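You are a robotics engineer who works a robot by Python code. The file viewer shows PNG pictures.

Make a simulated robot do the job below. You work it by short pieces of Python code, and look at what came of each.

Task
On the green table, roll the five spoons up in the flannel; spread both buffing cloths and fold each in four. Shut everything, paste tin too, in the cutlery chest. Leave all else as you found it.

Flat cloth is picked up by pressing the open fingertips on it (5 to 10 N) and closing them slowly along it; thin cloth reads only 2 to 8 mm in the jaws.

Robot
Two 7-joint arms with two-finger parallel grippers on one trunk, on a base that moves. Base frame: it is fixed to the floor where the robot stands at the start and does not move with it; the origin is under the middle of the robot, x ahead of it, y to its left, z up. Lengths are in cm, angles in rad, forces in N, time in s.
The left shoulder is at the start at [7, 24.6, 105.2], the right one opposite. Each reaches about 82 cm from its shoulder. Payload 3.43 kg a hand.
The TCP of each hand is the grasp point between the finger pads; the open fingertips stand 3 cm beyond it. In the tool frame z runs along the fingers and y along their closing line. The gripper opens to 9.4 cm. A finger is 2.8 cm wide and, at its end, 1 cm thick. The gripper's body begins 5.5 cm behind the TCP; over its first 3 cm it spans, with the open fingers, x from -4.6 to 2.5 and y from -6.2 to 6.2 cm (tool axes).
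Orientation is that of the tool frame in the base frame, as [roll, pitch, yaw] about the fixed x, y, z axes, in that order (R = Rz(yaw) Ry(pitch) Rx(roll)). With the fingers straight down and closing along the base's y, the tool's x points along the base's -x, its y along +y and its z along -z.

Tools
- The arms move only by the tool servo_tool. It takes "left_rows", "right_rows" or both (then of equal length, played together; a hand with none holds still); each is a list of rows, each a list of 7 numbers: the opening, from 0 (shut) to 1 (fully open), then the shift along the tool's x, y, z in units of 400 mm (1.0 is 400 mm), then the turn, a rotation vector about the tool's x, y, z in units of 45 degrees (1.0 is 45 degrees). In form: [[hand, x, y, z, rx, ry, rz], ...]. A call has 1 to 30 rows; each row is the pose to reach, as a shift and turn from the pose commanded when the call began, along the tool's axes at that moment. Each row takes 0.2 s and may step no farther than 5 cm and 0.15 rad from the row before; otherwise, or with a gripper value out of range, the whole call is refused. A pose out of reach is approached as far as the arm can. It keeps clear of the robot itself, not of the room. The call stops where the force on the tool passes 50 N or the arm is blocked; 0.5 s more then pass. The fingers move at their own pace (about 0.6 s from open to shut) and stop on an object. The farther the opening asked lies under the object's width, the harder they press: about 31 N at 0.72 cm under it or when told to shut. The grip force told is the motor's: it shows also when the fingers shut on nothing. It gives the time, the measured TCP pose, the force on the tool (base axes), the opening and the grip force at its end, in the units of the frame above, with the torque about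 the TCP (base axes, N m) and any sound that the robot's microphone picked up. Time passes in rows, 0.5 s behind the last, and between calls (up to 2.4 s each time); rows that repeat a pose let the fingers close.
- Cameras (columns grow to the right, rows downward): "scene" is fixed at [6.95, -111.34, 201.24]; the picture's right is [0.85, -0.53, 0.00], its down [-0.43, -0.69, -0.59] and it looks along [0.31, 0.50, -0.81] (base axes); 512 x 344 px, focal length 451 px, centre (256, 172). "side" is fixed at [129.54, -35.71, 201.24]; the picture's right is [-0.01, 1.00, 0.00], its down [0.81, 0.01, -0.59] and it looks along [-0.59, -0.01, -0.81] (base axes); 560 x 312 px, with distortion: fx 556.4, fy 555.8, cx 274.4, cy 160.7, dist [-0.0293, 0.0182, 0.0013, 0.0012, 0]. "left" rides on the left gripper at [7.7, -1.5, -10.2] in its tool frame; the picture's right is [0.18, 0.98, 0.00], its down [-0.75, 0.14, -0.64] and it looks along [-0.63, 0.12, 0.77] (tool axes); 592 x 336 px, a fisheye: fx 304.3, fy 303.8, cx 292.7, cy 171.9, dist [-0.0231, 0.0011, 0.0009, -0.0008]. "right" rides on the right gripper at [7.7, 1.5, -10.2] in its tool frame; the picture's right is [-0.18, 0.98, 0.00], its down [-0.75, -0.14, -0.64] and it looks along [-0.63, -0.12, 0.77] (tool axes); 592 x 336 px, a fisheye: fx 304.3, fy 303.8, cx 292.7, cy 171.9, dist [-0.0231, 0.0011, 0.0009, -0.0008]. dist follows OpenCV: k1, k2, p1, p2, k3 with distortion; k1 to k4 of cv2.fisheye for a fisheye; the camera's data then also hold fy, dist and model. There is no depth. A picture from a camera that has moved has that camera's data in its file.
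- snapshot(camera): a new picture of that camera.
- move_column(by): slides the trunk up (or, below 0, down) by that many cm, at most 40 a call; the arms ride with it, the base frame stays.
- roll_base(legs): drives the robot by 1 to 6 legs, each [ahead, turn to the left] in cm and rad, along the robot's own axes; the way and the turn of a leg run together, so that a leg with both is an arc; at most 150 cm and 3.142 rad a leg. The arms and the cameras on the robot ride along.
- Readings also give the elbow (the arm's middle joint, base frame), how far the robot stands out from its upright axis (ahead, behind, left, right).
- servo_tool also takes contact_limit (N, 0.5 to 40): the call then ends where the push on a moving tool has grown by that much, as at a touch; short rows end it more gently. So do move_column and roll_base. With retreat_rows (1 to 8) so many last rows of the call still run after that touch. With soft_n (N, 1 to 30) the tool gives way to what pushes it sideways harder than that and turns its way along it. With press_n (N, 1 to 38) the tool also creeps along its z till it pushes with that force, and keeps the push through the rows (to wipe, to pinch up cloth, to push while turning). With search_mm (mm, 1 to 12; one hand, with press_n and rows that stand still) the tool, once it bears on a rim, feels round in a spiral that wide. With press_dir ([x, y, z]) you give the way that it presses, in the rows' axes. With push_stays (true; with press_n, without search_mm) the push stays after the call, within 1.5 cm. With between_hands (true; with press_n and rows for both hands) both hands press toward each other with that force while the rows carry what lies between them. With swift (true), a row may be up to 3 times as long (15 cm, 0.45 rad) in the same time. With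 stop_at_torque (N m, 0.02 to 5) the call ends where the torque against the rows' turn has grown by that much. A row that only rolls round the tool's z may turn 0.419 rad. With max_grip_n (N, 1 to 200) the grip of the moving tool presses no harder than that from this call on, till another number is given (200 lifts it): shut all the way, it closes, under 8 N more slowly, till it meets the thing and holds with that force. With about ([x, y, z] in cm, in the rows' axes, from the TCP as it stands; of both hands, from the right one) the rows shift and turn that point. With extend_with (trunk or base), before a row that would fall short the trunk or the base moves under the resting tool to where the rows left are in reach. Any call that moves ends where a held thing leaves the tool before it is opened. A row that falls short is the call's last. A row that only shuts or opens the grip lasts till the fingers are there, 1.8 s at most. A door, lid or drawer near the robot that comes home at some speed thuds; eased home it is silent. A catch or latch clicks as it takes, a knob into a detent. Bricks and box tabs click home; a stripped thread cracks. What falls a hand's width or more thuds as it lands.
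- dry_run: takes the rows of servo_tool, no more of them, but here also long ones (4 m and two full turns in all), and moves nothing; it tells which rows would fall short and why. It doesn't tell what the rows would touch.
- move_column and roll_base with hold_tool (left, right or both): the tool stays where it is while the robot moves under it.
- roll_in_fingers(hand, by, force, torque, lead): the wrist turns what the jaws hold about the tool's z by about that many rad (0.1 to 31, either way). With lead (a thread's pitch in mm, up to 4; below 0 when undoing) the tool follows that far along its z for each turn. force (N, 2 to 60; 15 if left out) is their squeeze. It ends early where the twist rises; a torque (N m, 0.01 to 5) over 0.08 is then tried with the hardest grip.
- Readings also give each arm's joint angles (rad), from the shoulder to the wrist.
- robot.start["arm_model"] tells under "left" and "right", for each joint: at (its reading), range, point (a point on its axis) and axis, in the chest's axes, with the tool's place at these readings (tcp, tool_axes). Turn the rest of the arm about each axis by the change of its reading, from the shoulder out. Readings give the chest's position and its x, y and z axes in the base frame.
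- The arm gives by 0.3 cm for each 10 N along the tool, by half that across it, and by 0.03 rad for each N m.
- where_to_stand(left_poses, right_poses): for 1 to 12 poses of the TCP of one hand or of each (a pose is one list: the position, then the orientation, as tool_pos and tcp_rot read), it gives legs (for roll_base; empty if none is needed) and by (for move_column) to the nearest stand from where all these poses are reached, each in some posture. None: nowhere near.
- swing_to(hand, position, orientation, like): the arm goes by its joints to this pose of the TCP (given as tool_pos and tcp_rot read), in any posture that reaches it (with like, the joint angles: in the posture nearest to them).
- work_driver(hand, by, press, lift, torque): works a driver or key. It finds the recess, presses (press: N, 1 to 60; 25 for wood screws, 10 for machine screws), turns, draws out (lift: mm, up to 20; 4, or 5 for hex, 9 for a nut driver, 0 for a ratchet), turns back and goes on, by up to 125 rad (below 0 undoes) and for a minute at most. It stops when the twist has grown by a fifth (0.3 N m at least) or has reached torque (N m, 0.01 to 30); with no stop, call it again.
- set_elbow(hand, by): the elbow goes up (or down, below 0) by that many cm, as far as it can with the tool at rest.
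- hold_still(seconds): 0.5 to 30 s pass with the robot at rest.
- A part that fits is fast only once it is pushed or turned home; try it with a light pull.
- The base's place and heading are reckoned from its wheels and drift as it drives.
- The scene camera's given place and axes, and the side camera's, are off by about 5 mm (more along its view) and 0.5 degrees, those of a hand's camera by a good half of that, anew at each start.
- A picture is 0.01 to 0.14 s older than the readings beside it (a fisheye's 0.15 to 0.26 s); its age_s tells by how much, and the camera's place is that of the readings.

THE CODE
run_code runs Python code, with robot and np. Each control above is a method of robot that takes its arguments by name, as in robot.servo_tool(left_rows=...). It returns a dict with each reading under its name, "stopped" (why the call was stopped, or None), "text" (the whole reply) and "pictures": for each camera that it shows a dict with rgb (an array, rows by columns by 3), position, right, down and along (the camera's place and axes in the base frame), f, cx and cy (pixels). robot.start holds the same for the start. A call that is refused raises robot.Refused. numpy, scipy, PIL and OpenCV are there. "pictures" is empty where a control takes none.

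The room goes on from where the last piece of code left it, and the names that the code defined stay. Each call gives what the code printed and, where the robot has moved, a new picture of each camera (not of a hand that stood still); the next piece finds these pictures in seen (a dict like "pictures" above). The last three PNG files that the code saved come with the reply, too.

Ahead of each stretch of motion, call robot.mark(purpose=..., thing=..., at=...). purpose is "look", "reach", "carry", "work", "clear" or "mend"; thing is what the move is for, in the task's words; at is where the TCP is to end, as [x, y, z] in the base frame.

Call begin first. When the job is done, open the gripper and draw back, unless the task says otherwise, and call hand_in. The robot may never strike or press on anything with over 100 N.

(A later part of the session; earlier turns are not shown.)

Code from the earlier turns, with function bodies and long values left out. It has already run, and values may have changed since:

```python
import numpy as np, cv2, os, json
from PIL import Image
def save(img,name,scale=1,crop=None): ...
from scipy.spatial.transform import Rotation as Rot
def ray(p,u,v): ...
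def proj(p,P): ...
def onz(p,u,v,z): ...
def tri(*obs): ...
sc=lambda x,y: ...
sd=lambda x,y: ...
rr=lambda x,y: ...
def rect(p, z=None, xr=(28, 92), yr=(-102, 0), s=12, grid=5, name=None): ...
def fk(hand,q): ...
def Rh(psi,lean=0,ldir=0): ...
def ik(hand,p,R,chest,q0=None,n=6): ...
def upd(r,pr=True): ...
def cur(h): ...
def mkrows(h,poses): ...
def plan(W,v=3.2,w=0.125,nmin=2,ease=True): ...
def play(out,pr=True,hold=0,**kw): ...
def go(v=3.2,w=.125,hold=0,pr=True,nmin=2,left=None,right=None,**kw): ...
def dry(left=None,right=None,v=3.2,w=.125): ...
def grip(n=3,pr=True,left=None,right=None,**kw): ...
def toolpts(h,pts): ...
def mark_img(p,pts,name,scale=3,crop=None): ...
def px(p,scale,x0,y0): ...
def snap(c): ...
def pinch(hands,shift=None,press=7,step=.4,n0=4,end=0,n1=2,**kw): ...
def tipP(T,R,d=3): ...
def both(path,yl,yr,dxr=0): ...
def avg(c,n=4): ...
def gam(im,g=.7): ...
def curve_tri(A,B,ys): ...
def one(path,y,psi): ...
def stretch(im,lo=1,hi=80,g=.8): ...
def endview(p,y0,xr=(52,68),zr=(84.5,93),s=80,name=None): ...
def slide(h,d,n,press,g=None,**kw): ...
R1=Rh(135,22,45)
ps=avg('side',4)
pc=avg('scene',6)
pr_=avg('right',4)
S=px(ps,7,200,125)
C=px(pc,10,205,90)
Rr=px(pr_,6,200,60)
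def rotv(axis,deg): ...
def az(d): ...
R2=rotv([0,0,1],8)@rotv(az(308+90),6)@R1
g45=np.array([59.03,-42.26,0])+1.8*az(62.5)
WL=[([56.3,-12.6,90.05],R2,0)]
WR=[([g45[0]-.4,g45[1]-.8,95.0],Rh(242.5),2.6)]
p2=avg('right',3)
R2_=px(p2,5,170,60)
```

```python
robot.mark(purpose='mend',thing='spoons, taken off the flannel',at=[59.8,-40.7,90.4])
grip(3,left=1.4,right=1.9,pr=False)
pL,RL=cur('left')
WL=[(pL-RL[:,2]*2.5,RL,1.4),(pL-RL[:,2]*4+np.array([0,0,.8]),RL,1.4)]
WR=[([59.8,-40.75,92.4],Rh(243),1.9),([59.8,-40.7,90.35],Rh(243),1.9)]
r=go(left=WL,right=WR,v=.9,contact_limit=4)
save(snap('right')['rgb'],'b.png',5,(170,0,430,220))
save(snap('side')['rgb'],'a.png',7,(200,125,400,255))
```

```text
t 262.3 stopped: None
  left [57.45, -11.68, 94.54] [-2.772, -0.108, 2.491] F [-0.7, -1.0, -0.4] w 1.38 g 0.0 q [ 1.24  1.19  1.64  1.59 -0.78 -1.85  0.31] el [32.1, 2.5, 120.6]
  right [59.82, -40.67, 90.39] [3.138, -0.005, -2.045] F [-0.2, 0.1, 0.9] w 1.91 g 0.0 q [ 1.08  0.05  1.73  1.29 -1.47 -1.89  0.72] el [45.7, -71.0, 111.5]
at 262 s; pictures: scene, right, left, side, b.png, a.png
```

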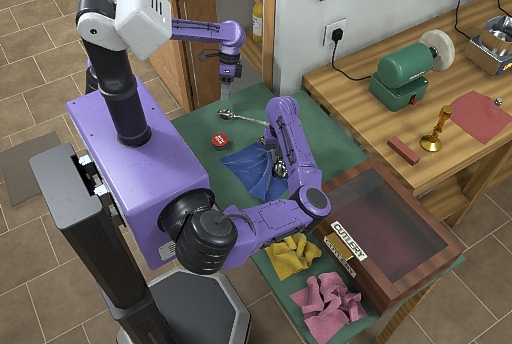

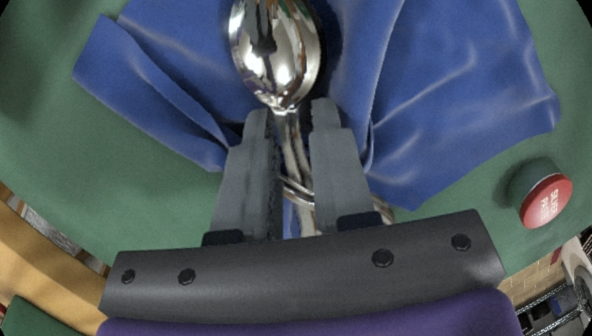

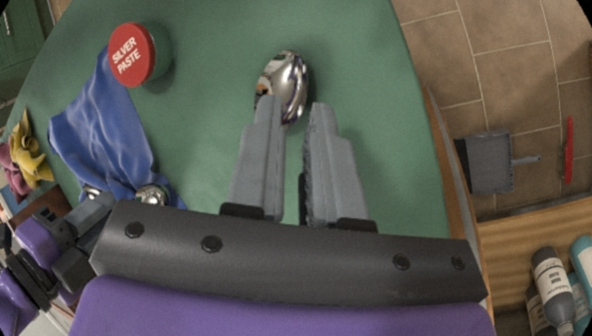

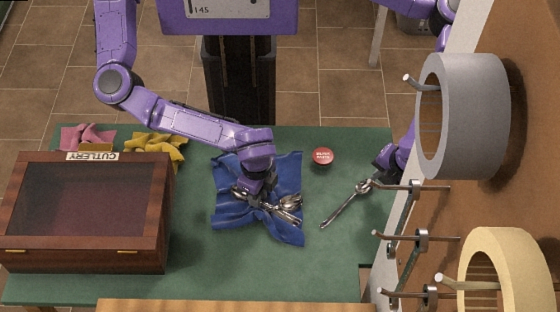

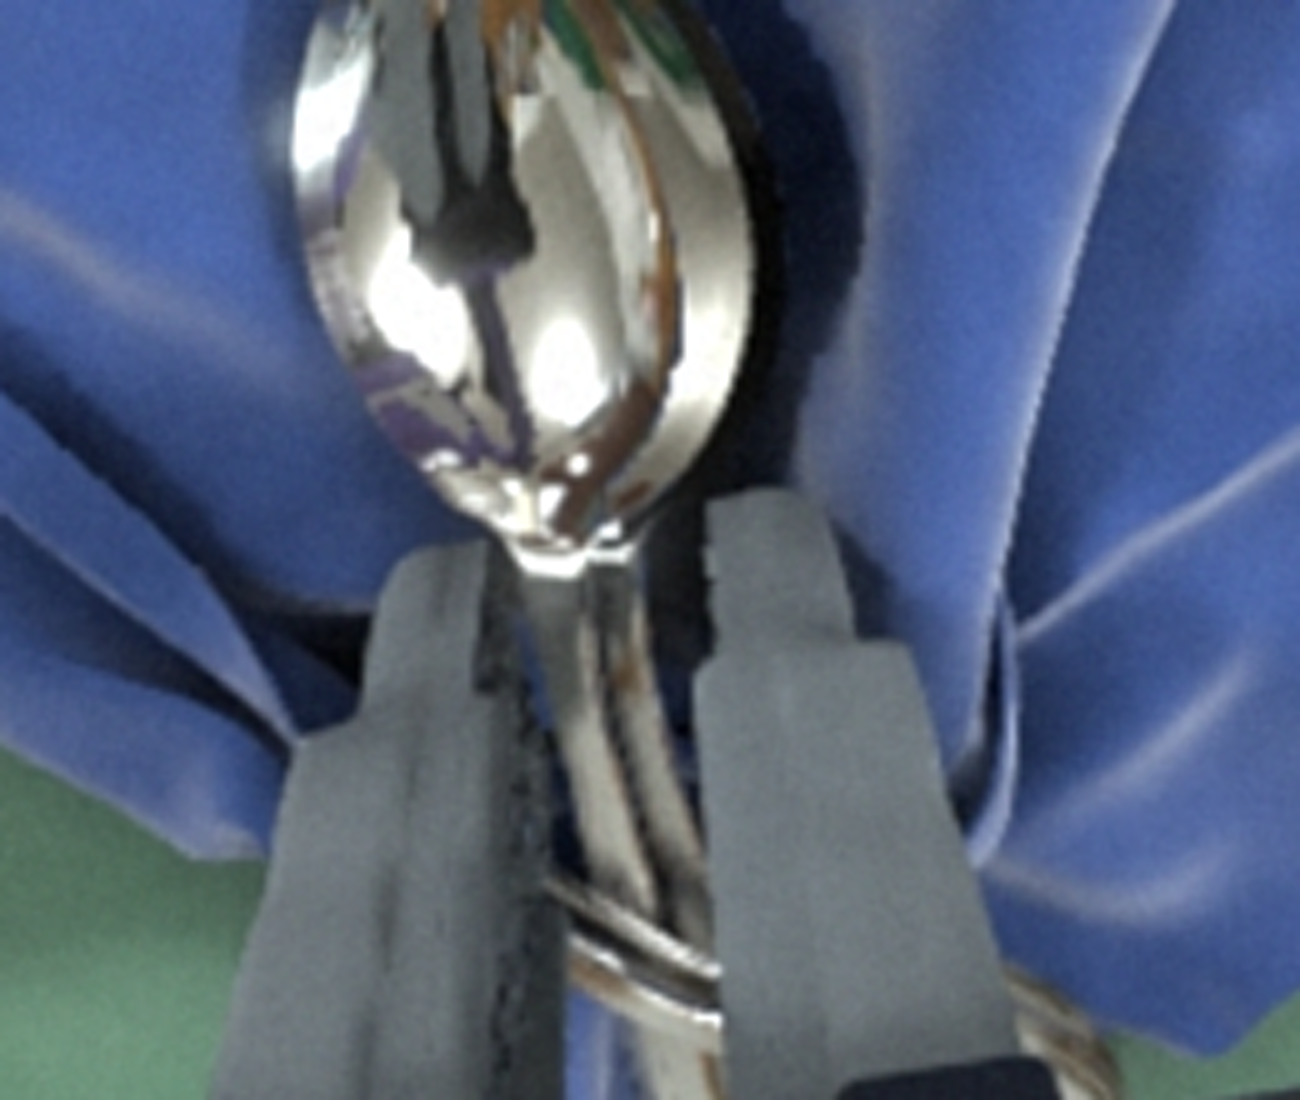

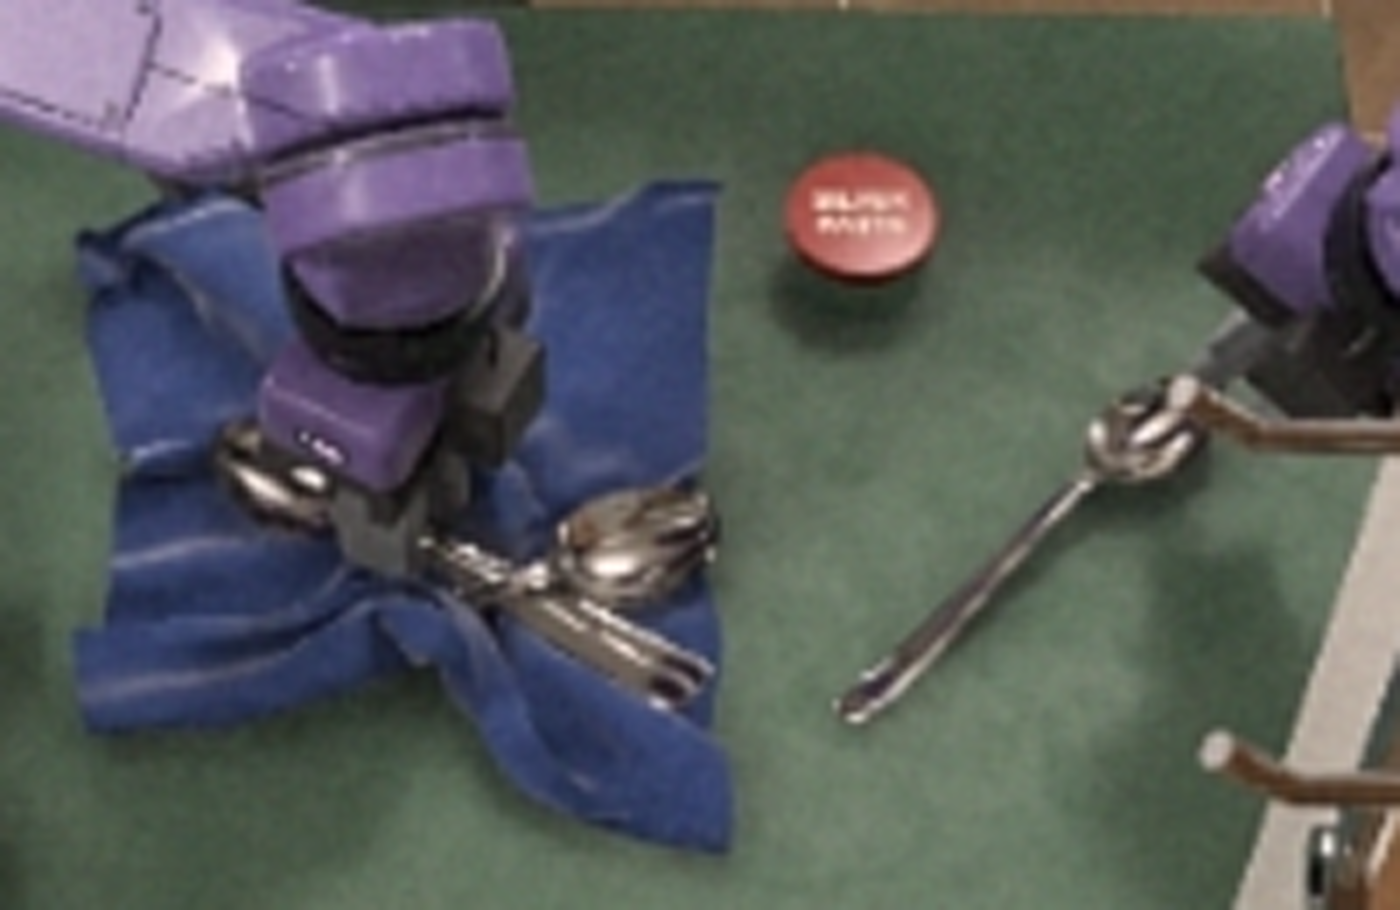

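```python
p3=avg('right',3);R3=px(p3,5,170,0)
print('neck top',tri(R3(552,568),R2_(590,162)),'neck low',tri(R3(612,556),R2_(640,155)))
print('S23 upper at crossing',tri(R3(700,1010),R2_(690,545)))
p,R=cur('right')
for d in([1.4,-.95,3],[1.4,.95,3],[-1.4,-.95,3],[-1.4,.95,3],[1.4,.95,2],[1.4,-.95,2]):
    u=proj(p3,(p+R@np.array(d))[None])[0];print(d,((u[0]-170+.5)*5).round(),((u[1]+.5)*5).round())
```

```text
neck top (array([ 60.36, -40.92,  86.06]), [0.05, 0.05]) neck low (array([ 59.93, -40.39,  85.5 ]), [0.07, 0.07])
S23 upper at crossing (array([ 63.25, -34.47,  85.97]), [0.12, 0.12])
[1.4, -0.95, 3] 488.0 515.0
[1.4, 0.95, 3] 683.0 482.0
[-1.4, -0.95, 3] 548.0 745.0
[-1.4, 0.95, 3] 725.0 718.0
[1.4, 0.95, 2] 687.0 530.0
[1.4, -0.95, 2] 481.0 564.0
at 262 s; pictures: none, as the robot has not moved
```

```python
print(p2['position'],p3['position'],pr_['position'],p2.get('age_s'),p3.get('age_s'))
ims=[]
for z in (88.4,86.5):
    ims.append(np.hstack([rect(q,z=z,xr=(54,65),yr=(-47,-34),s=45,grid=1) for q in (pr_,p2,p3)]))
Image.fromarray(np.vstack(ims)).save('a.png')
```

```text
[ 54.67 -47.59 105.17] [ 55.03 -46.85 100.61] [ 50.95 -55.44 109.84] 0.231 0.225
at 262 s; pictures: a.png
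```

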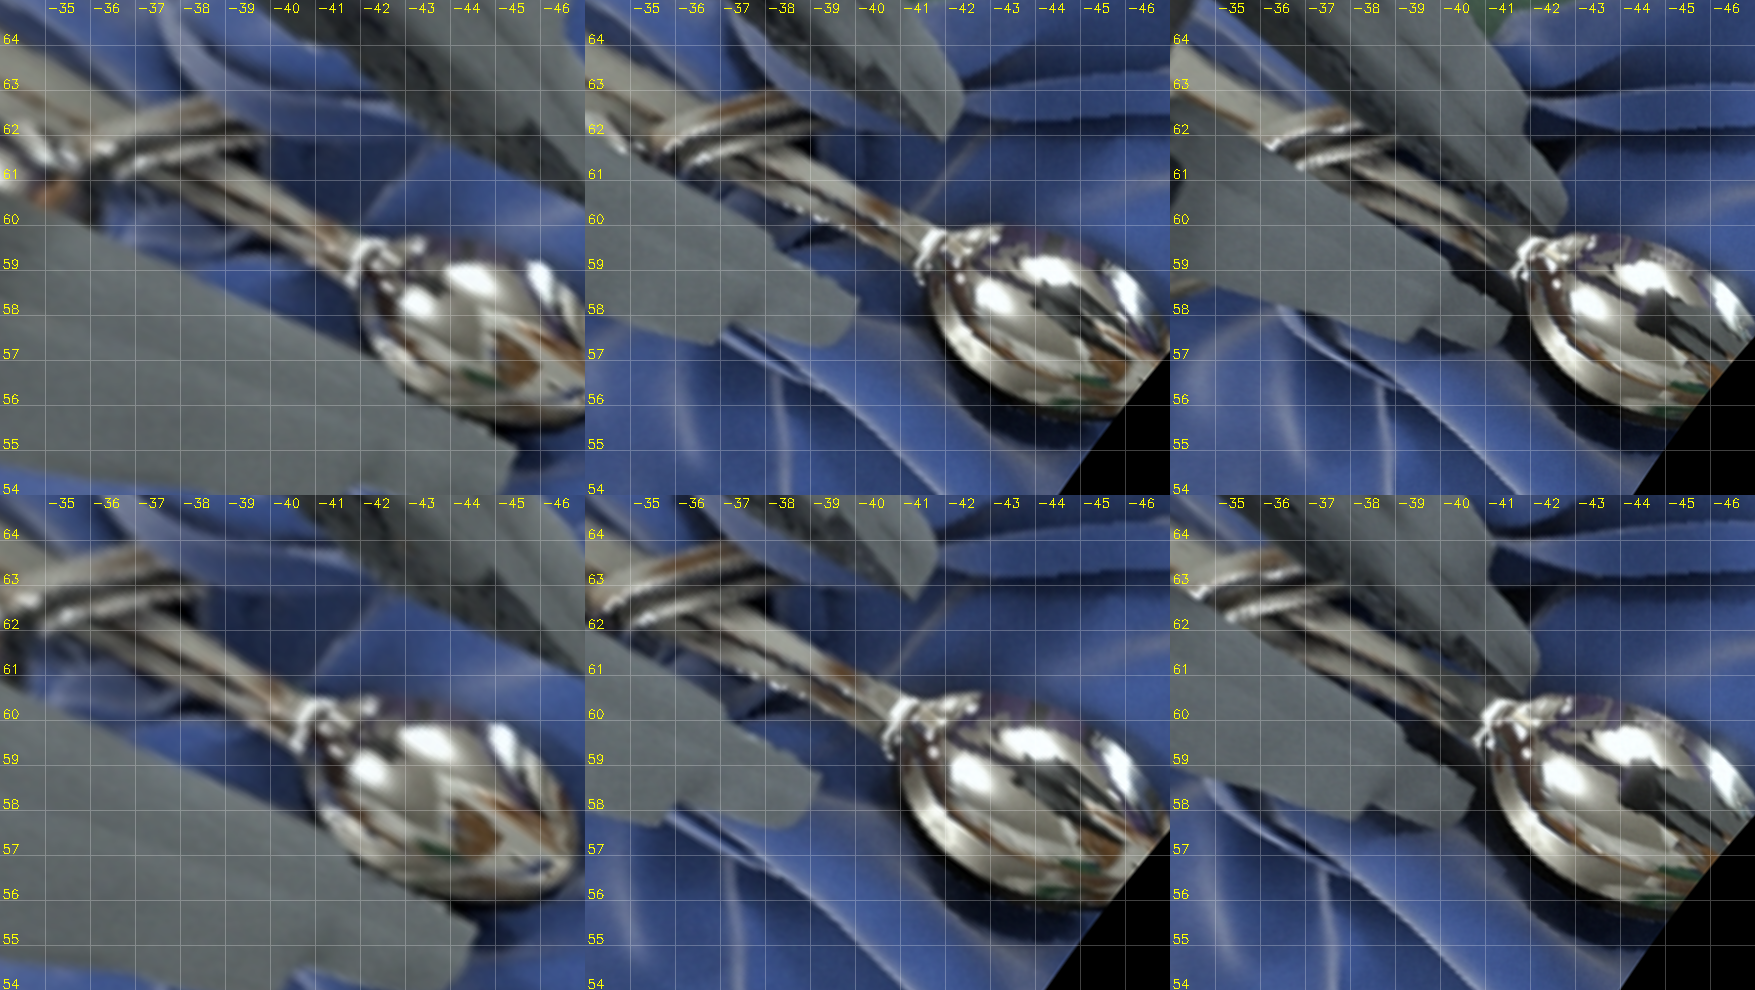

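```python
r=go(right=[([59.85,-40.65,90.15],None,1.9),([59.85,-40.65,90.15],None,0)],hold=4,max_grip_n=25)
w=r['right_gripper_width']
if w>0.3:
    p,R=cur('right')
    r=go(right=[(p+az(242.5)*1.5+[0,0,.45],R,0),(p+az(242.5)*8.8+[0,0,1.0],R,0)],v=1.0,contact_limit=6)
save(snap('right')['rgb'],'b.png',5,(170,0,430,220))
save(snap('side')['rgb'],'a.png',8,(180,125,340,255))
```

```text
t 264.1 stopped: None
  left [57.46, -11.67, 94.56] [-2.772, -0.108, 2.491] F [-0.6, -1.0, -0.1] w 1.38 g 0.0 q [ 1.24  1.19  1.64  1.59 -0.78 -1.85  0.31] el [32.1, 2.5, 120.6]
  right [59.81, -40.66, 90.18] [-3.136, -0.005, -2.045] F [0.1, -0.1, 0.6] w 0.62 g 27.1 q [ 1.08  0.05  1.72  1.29 -1.48 -1.88  0.72] el [45.6, -70.9, 111.5]
t 268.4 stopped: None
  left [57.47, -11.67, 94.54] [-2.772, -0.108, 2.491] F [-0.2, -0.8, -0.6] w 1.38 g 0.0 q [ 1.24  1.19  1.64  1.59 -0.78 -1.85  0.31] el [32.1, 2.5, 120.6]
  right [55.82, -48.5, 91.1] [-3.136, -0.005, -2.045] F [-0.1, 0.6, -1.6] w 0.62 g 27.1 q [ 1.04  0.36  1.72  1.7  -1.44 -1.94  0.84] el [44.4, -80.0, 111.0]
at 268 s; pictures: scene, right, side, b.png, a.png
```

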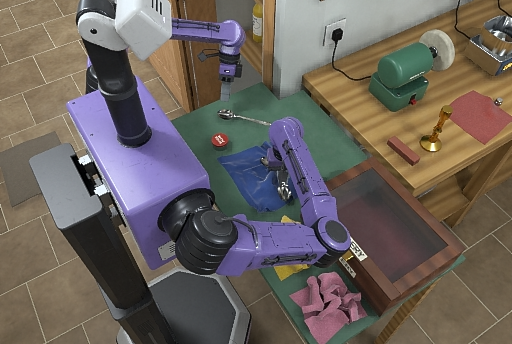

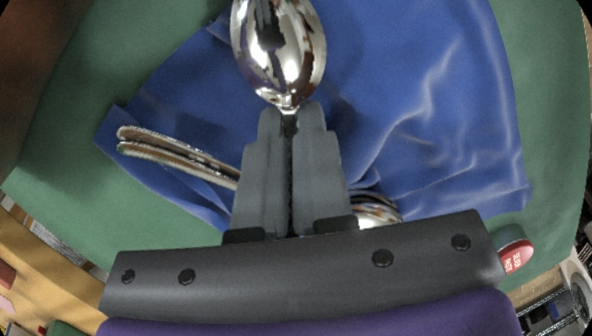

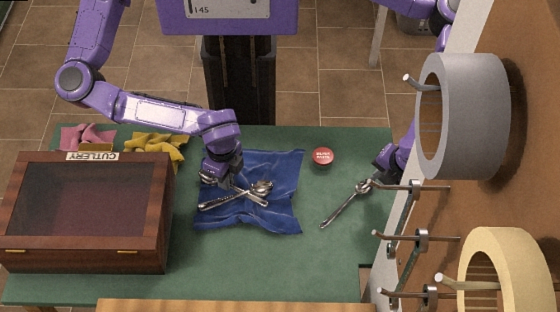

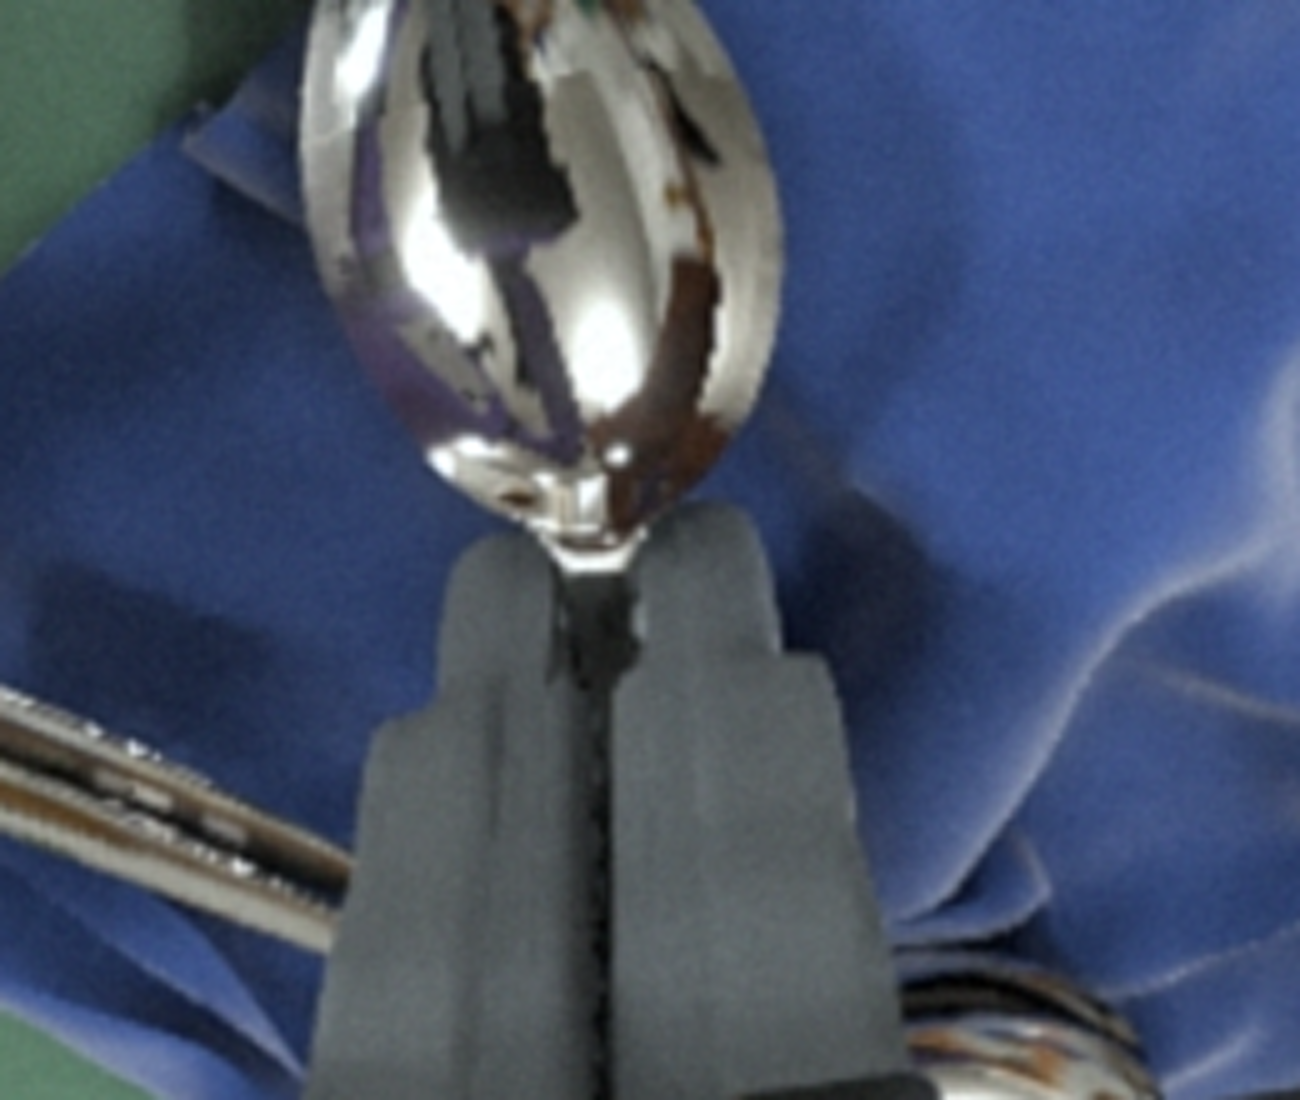

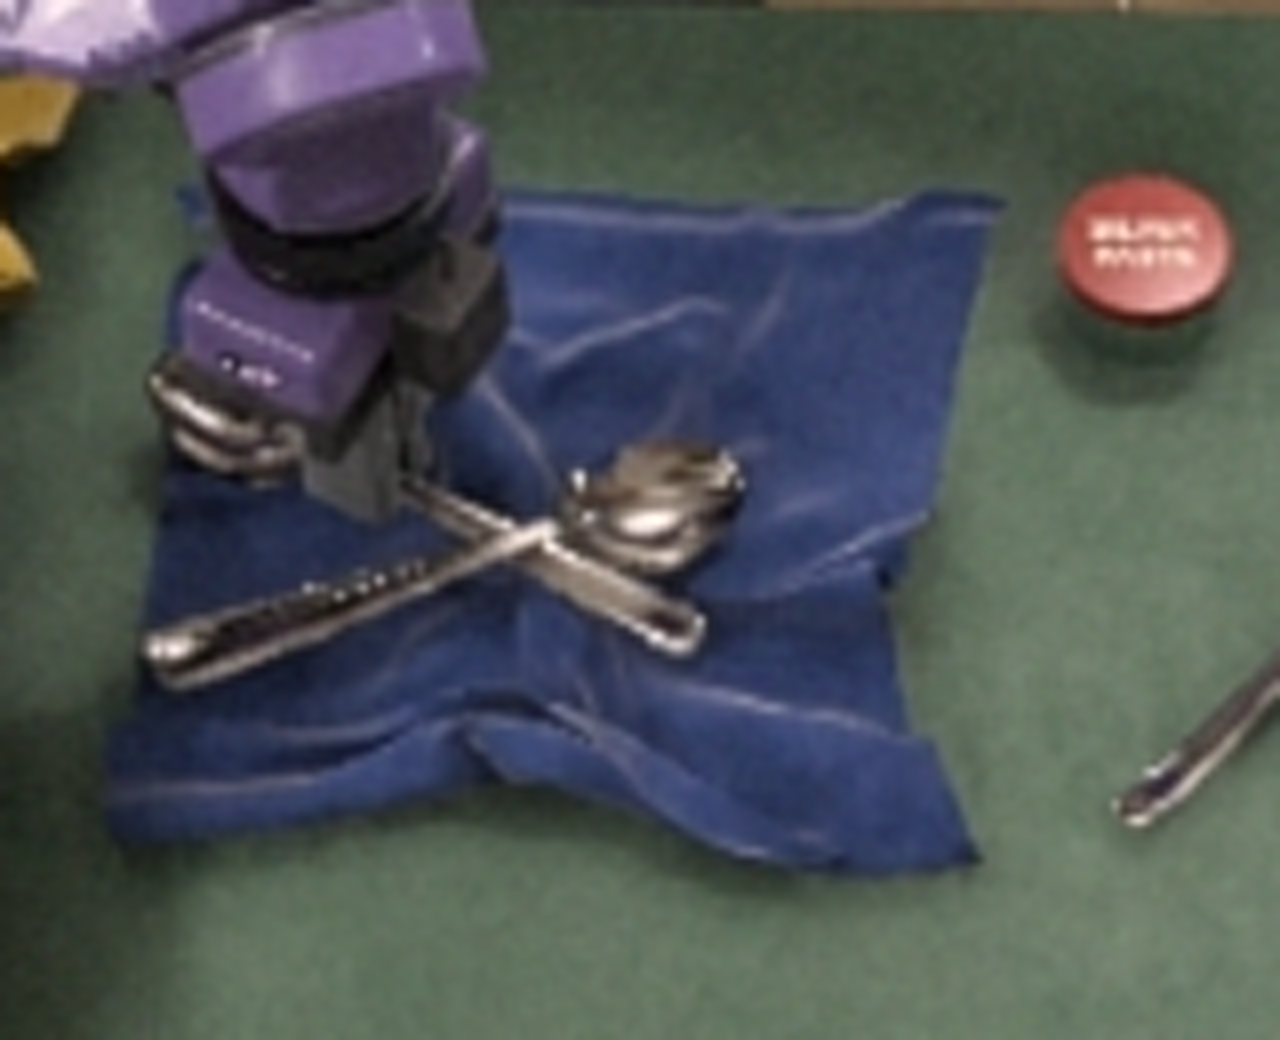

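```python
ps=avg('side',5);pc=avg('scene',5);p4=avg('right',3)
S=px(ps,8,180,125)
for z in (87,88,89,90):
    print(z,'S45 end',onz(*S(695,638),z).round(2),'cross',onz(*S(520,540),z).round(2),'S23 tip',onz(*S(740,470),z).round(2),'S23 neck',onz(*S(555,528),z).round(2),'S45 at jaw',onz(*S(405,485),z).round(2))
print('S23 ends',tri(S(150,650),(p4,119,132)),tri(S(160,678),(p4,118,148)))
p,R=cur('right');print(p-R[:,0]*11.5,p-R[:,0]*1.4)
save(pc['rgb'],'a.png',10,(215,130,325,225))
```

```text
87 S45 end [ 59.78 -38.64  87.  ] cross [ 56.37 -44.05  87.  ] S23 tip [ 53.72 -37.4   87.  ] S23 neck [ 55.92 -43.01  87.  ] S45 at jaw [ 54.42 -47.68  87.  ]
88 S45 end [ 60.39 -38.62  88.  ] cross [ 57.01 -43.98  88.  ] S23 tip [ 54.38 -37.38  88.  ] S23 neck [ 56.57 -42.94  88.  ] S45 at jaw [ 55.08 -47.57  88.  ]
89 S45 end [ 61.   -38.59  89.  ] cross [ 57.65 -43.91  89.  ] S23 tip [ 55.04 -37.37  89.  ] S23 neck [ 57.21 -42.88  89.  ] S45 at jaw [ 55.74 -47.47  89.  ]
90 S45 end [ 61.61 -38.57  90.  ] cross [ 58.29 -43.83  90.  ] S23 tip [ 55.71 -37.35  90.  ] S23 neck [ 57.86 -42.81  90.  ] S45 at jaw [ 56.39 -47.37  90.  ]
S23 ends (array([ 62.15, -54.49,  89.82]), [0.0, 0.0]) (array([ 63.1 , -54.04,  89.83]), [0.06, 0.06])
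[ 61.07118091 -38.26907664  91.04250024] [ 56.4592742  -47.25449629  91.09300003]
at 268 s; pictures: a.png
```

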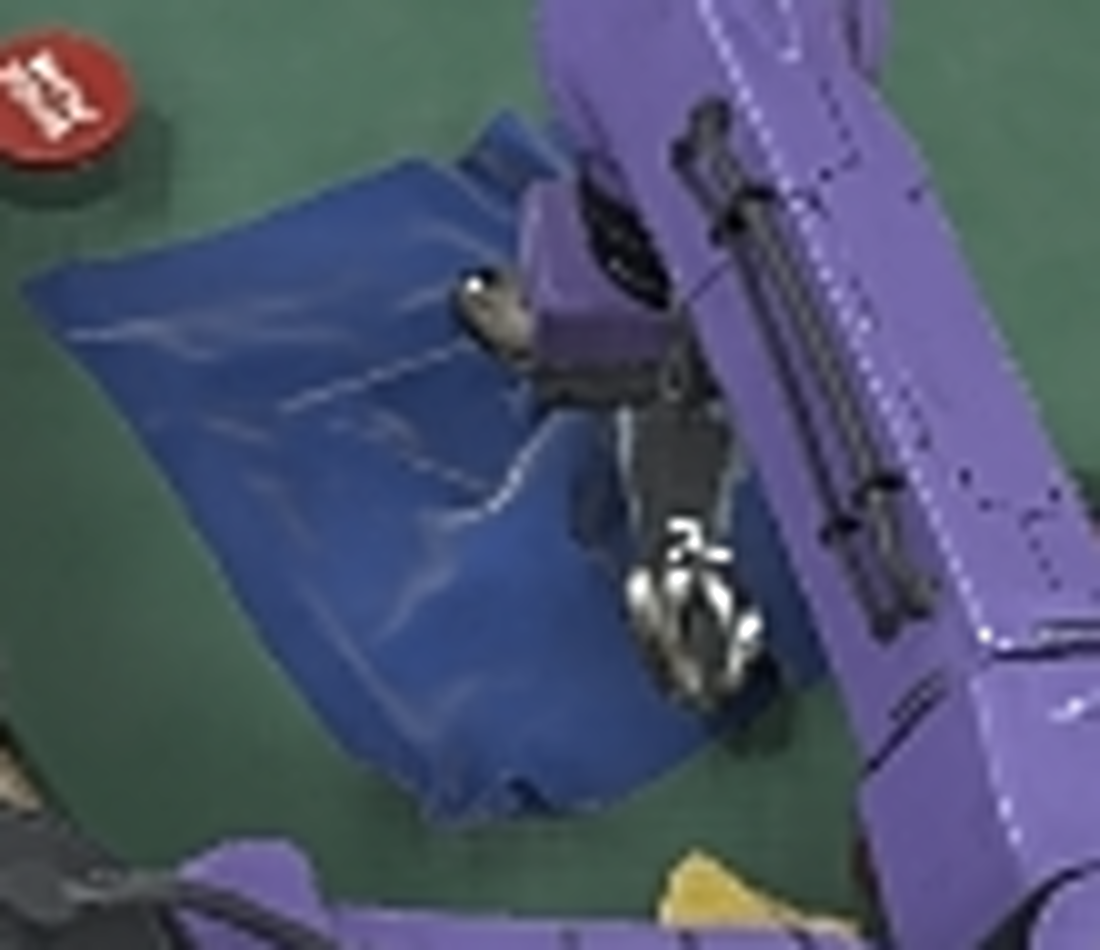

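```python
Cx=np.array([57.6,-43.9,0])
def pose45(d,a,z,l=5.5): return (Cx+az(a)*d+[0,0,z],Rh(a,l,a-180),0)
W=[pose45(5.0,243,89.85),pose45(9,228,89.85),pose45(13.3,216,89.95)]
dry(right=W)
r=go(right=W,v=1.0,contact_limit=5)
save(snap('right')['rgb'],'b.png',2)
save(snap('side')['rgb'],'a.png',8,(170,115,340,255))
```

```text
6 rows; every row is in reach
t 269.9 stopped: stopped in row 4 (right hand): the force on the tool changed by as much as was asked; the commanded pose now lies on the row's line, as far along as the tool got
  left [57.47, -11.67, 94.54] [-2.772, -0.108, 2.491] F [-0.2, -1.0, -0.7] w 1.38 g 0.1 q [ 1.24  1.19  1.64  1.59 -0.78 -1.85  0.31] el [32.1, 2.5, 120.6]
  right [55.24, -48.38, 90.13] [-3.142, -0.073, -2.054] F [-0.8, -0.1, -0.7] w 0.62 g 26.3 q [ 1.07  0.32  1.67  1.65 -1.39 -1.98  0.88] el [44.9, -78.8, 111.3]
t: 269.9
left_tool_pos: [57.47, -11.67, 94.54]
left_tcp_rot: [-2.772, -0.108, 2.491]
left_contact_force: [-0.2, -1.0, -0.7]
left_wrist_torque: [0.11, -0.01, -0.04]
left_gripper_width: 1.38
left_grip_force: 0.1
left_joint angles: [1.237, 1.192, 1.637, 1.587, -0.782, -1.854, 0.309]
left_elbow: [32.1, 2.5, 120.6]
right_tool_pos: [55.24, -48.38, 90.13]
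right_tcp_rot: [-3.142, -0.073, -2.054]
right_con
at 270 s; pictures: scene, right, side, b.png, a.png
```

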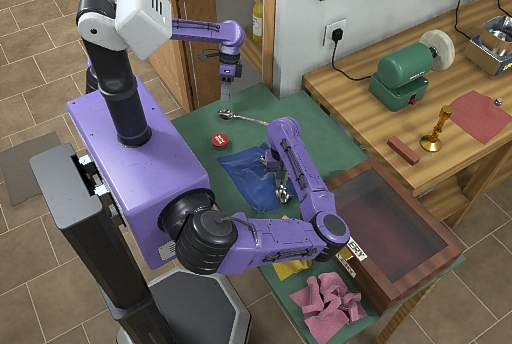

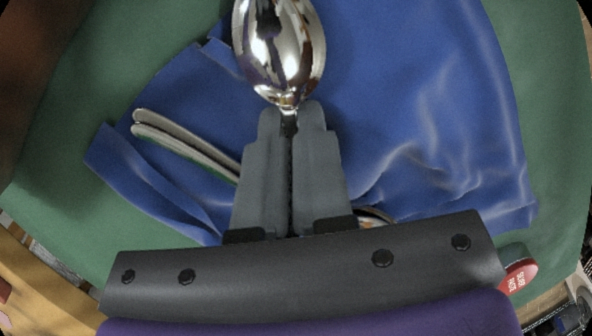

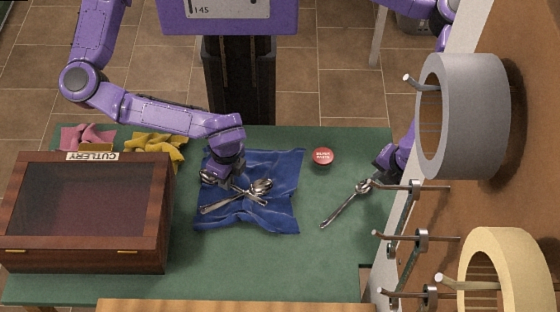

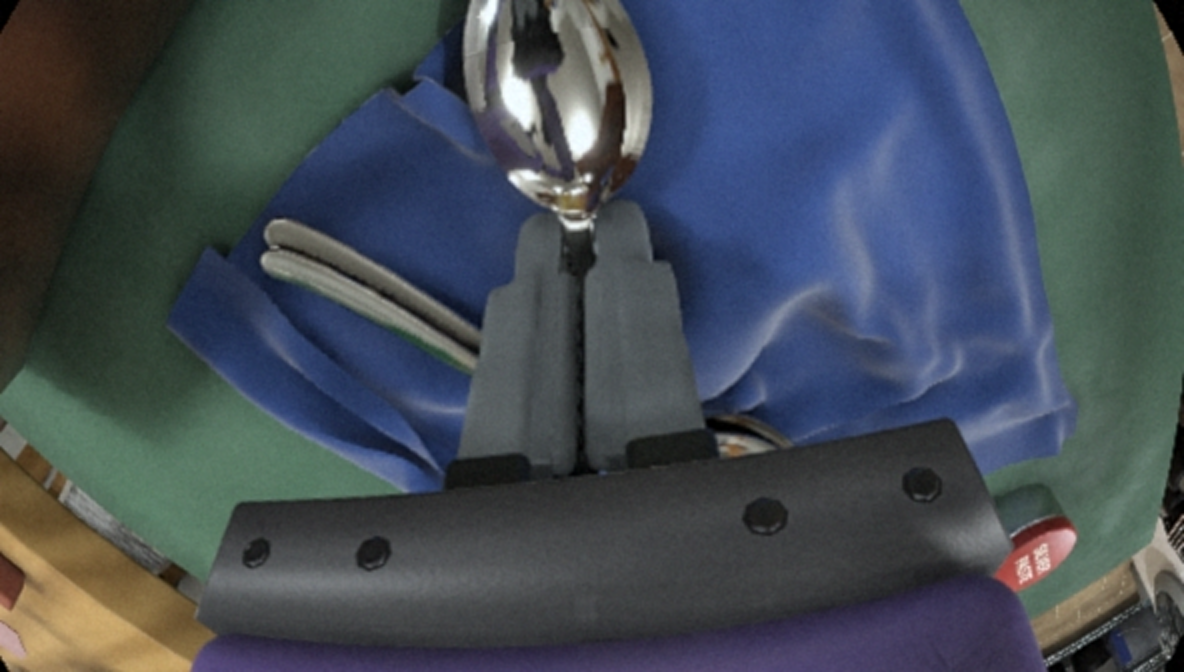

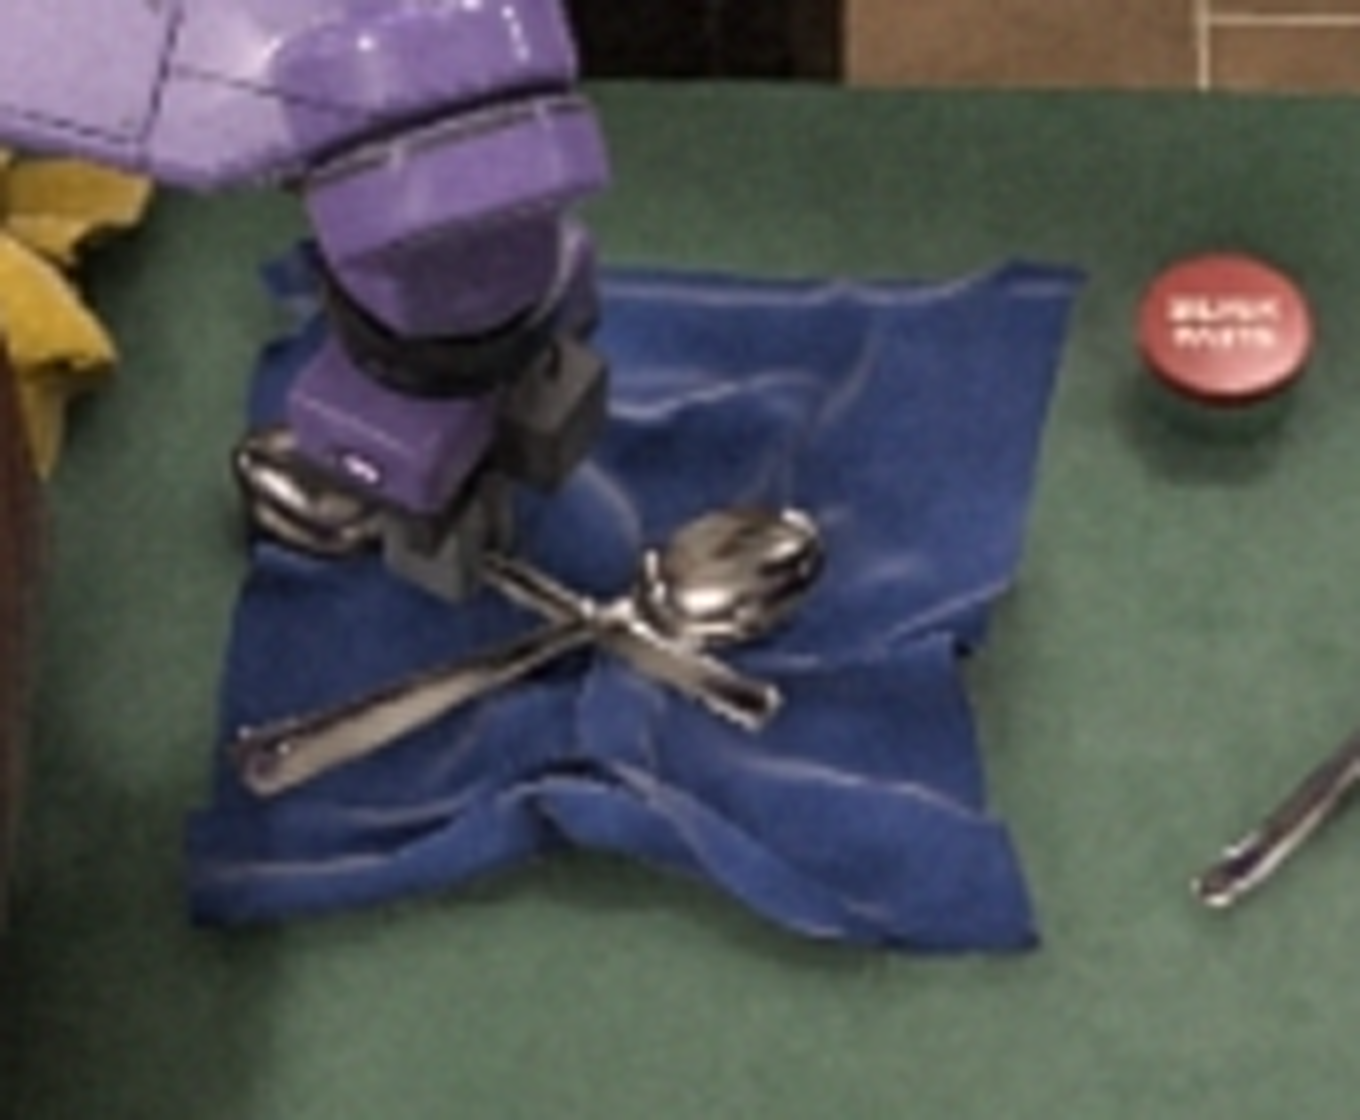

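```python
W=[pose45(9,229,90.2,4.2),pose45(13.3,217,90.3,4.2)]
r=go(right=W,v=1.0,contact_limit=6)
save(snap('right')['rgb'],'b.png',2)
save(snap('side')['rgb'],'a.png',8,(170,115,340,255))
```

```text
t 274.2 stopped: None
  left [57.46, -11.68, 94.55] [-2.772, -0.108, 2.491] F [0.0, -1.0, -0.6] w 1.38 g 0.1 q [ 1.24  1.19  1.64  1.59 -0.78 -1.85  0.31] el [32.2, 2.5, 120.6]
  right [47.0, -51.89, 90.24] [-3.138, -0.072, -2.494] F [0.2, 0.4, -0.6] w 0.62 g 26.9 q [ 1.04  0.52  1.6   2.   -1.4  -1.95  1.48] el [42.9, -84.2, 111.4]
at 274 s; pictures: scene, right, side, b.png, a.png
```

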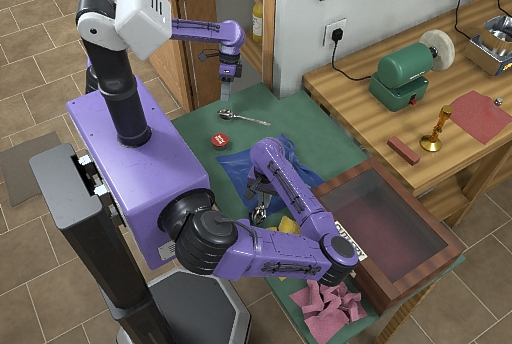

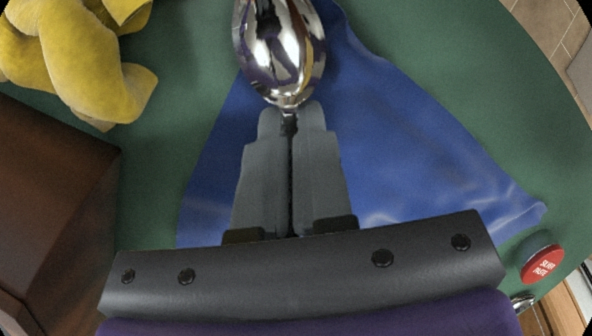

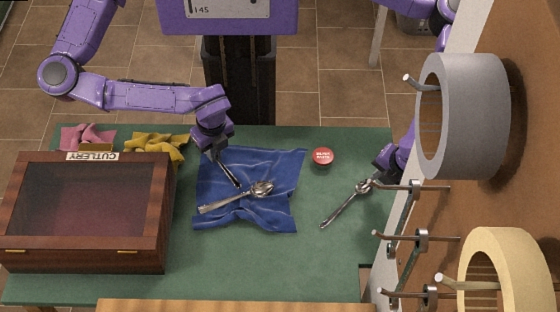

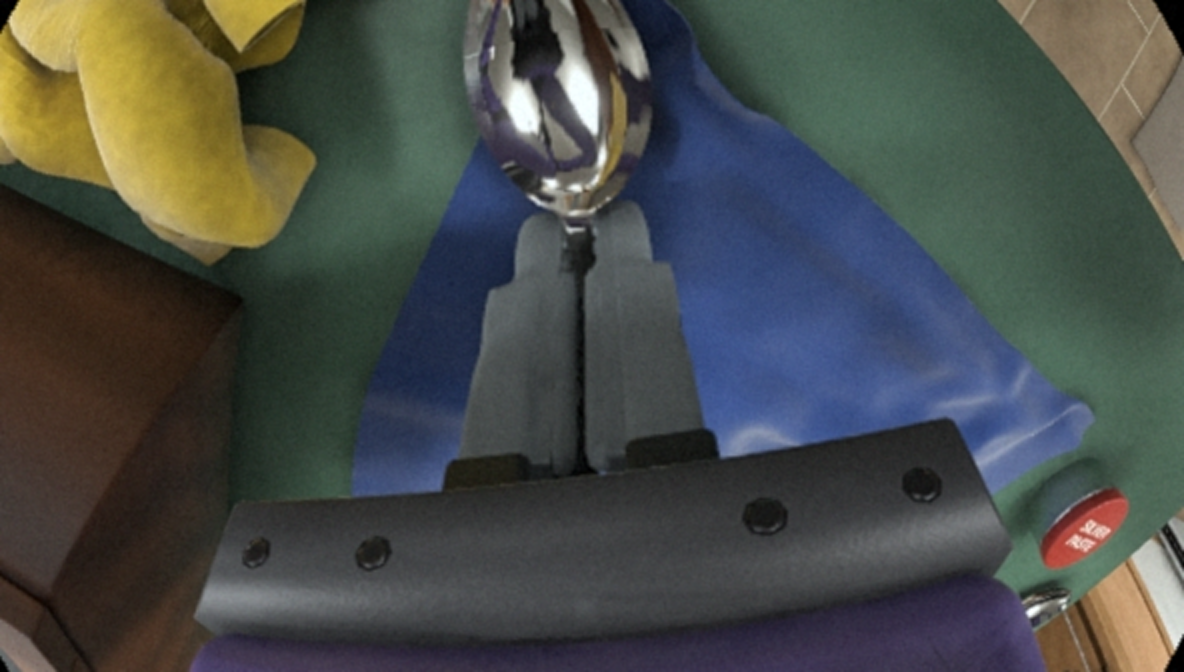

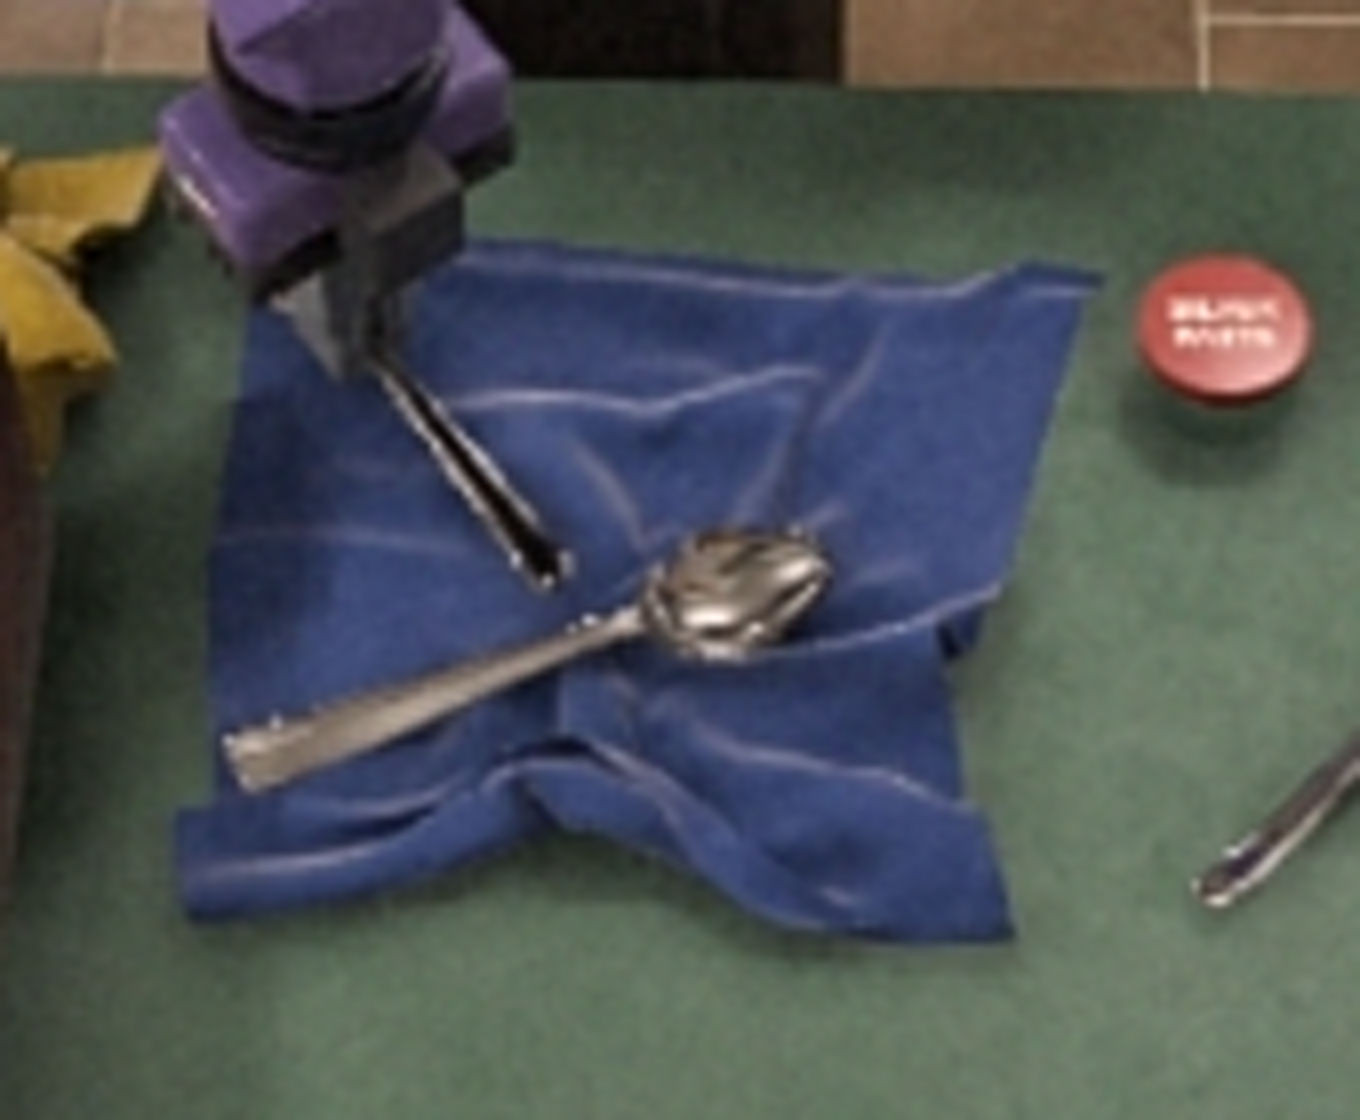

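```python
robot.mark(purpose='mend',thing='spoons, laid aside to smooth the flannel',at=[38.8,-46.5,89.95])
WR=[([44,-50,93.2],Rh(238,4.2,58),0),([39.3,-47,92.2],Rh(266,4.2,86),0),([38.8,-46.5,89.95],Rh(270,4.2,90),0)]
WL=[([58,-24,99],Rh(128,8,45),2.0),([58.2,-38,98.5],Rh(116),2.4),([58.3,-43.5,96],Rh(112),2.4)]
dry(left=WL,right=WR)
r=go(left=WL,right=WR,v=3.0,hold=1)
ps=avg('side',4);pl=avg('left',3)
save(pl['rgb'],'b.png',5,(170,0,430,250))
save(ps['rgb'],'a.png',8,(170,105,340,255))
```

```text
12 rows; every row is in reach
t 277.5 stopped: None
  left [58.25, -43.52, 96.02] [3.142, -0.002, 1.953] F [-0.3, 0.6, 0.1] w 2.28 g 0.1 q [ 1.33  0.48  1.56  1.74 -1.24 -1.8   0.65] el [45.8, -12.6, 118.3]
  right [38.77, -46.54, 90.07] [3.14, -0.075, -1.573] F [0.6, -0.2, 1.8] w 0.62 g 27.2 q [ 0.98  0.3   1.49  2.08 -1.45 -2.1   0.93] el [43.5, -78.4, 108.9]
at 277 s; pictures: scene, right, left, side, b.png, a.png
```

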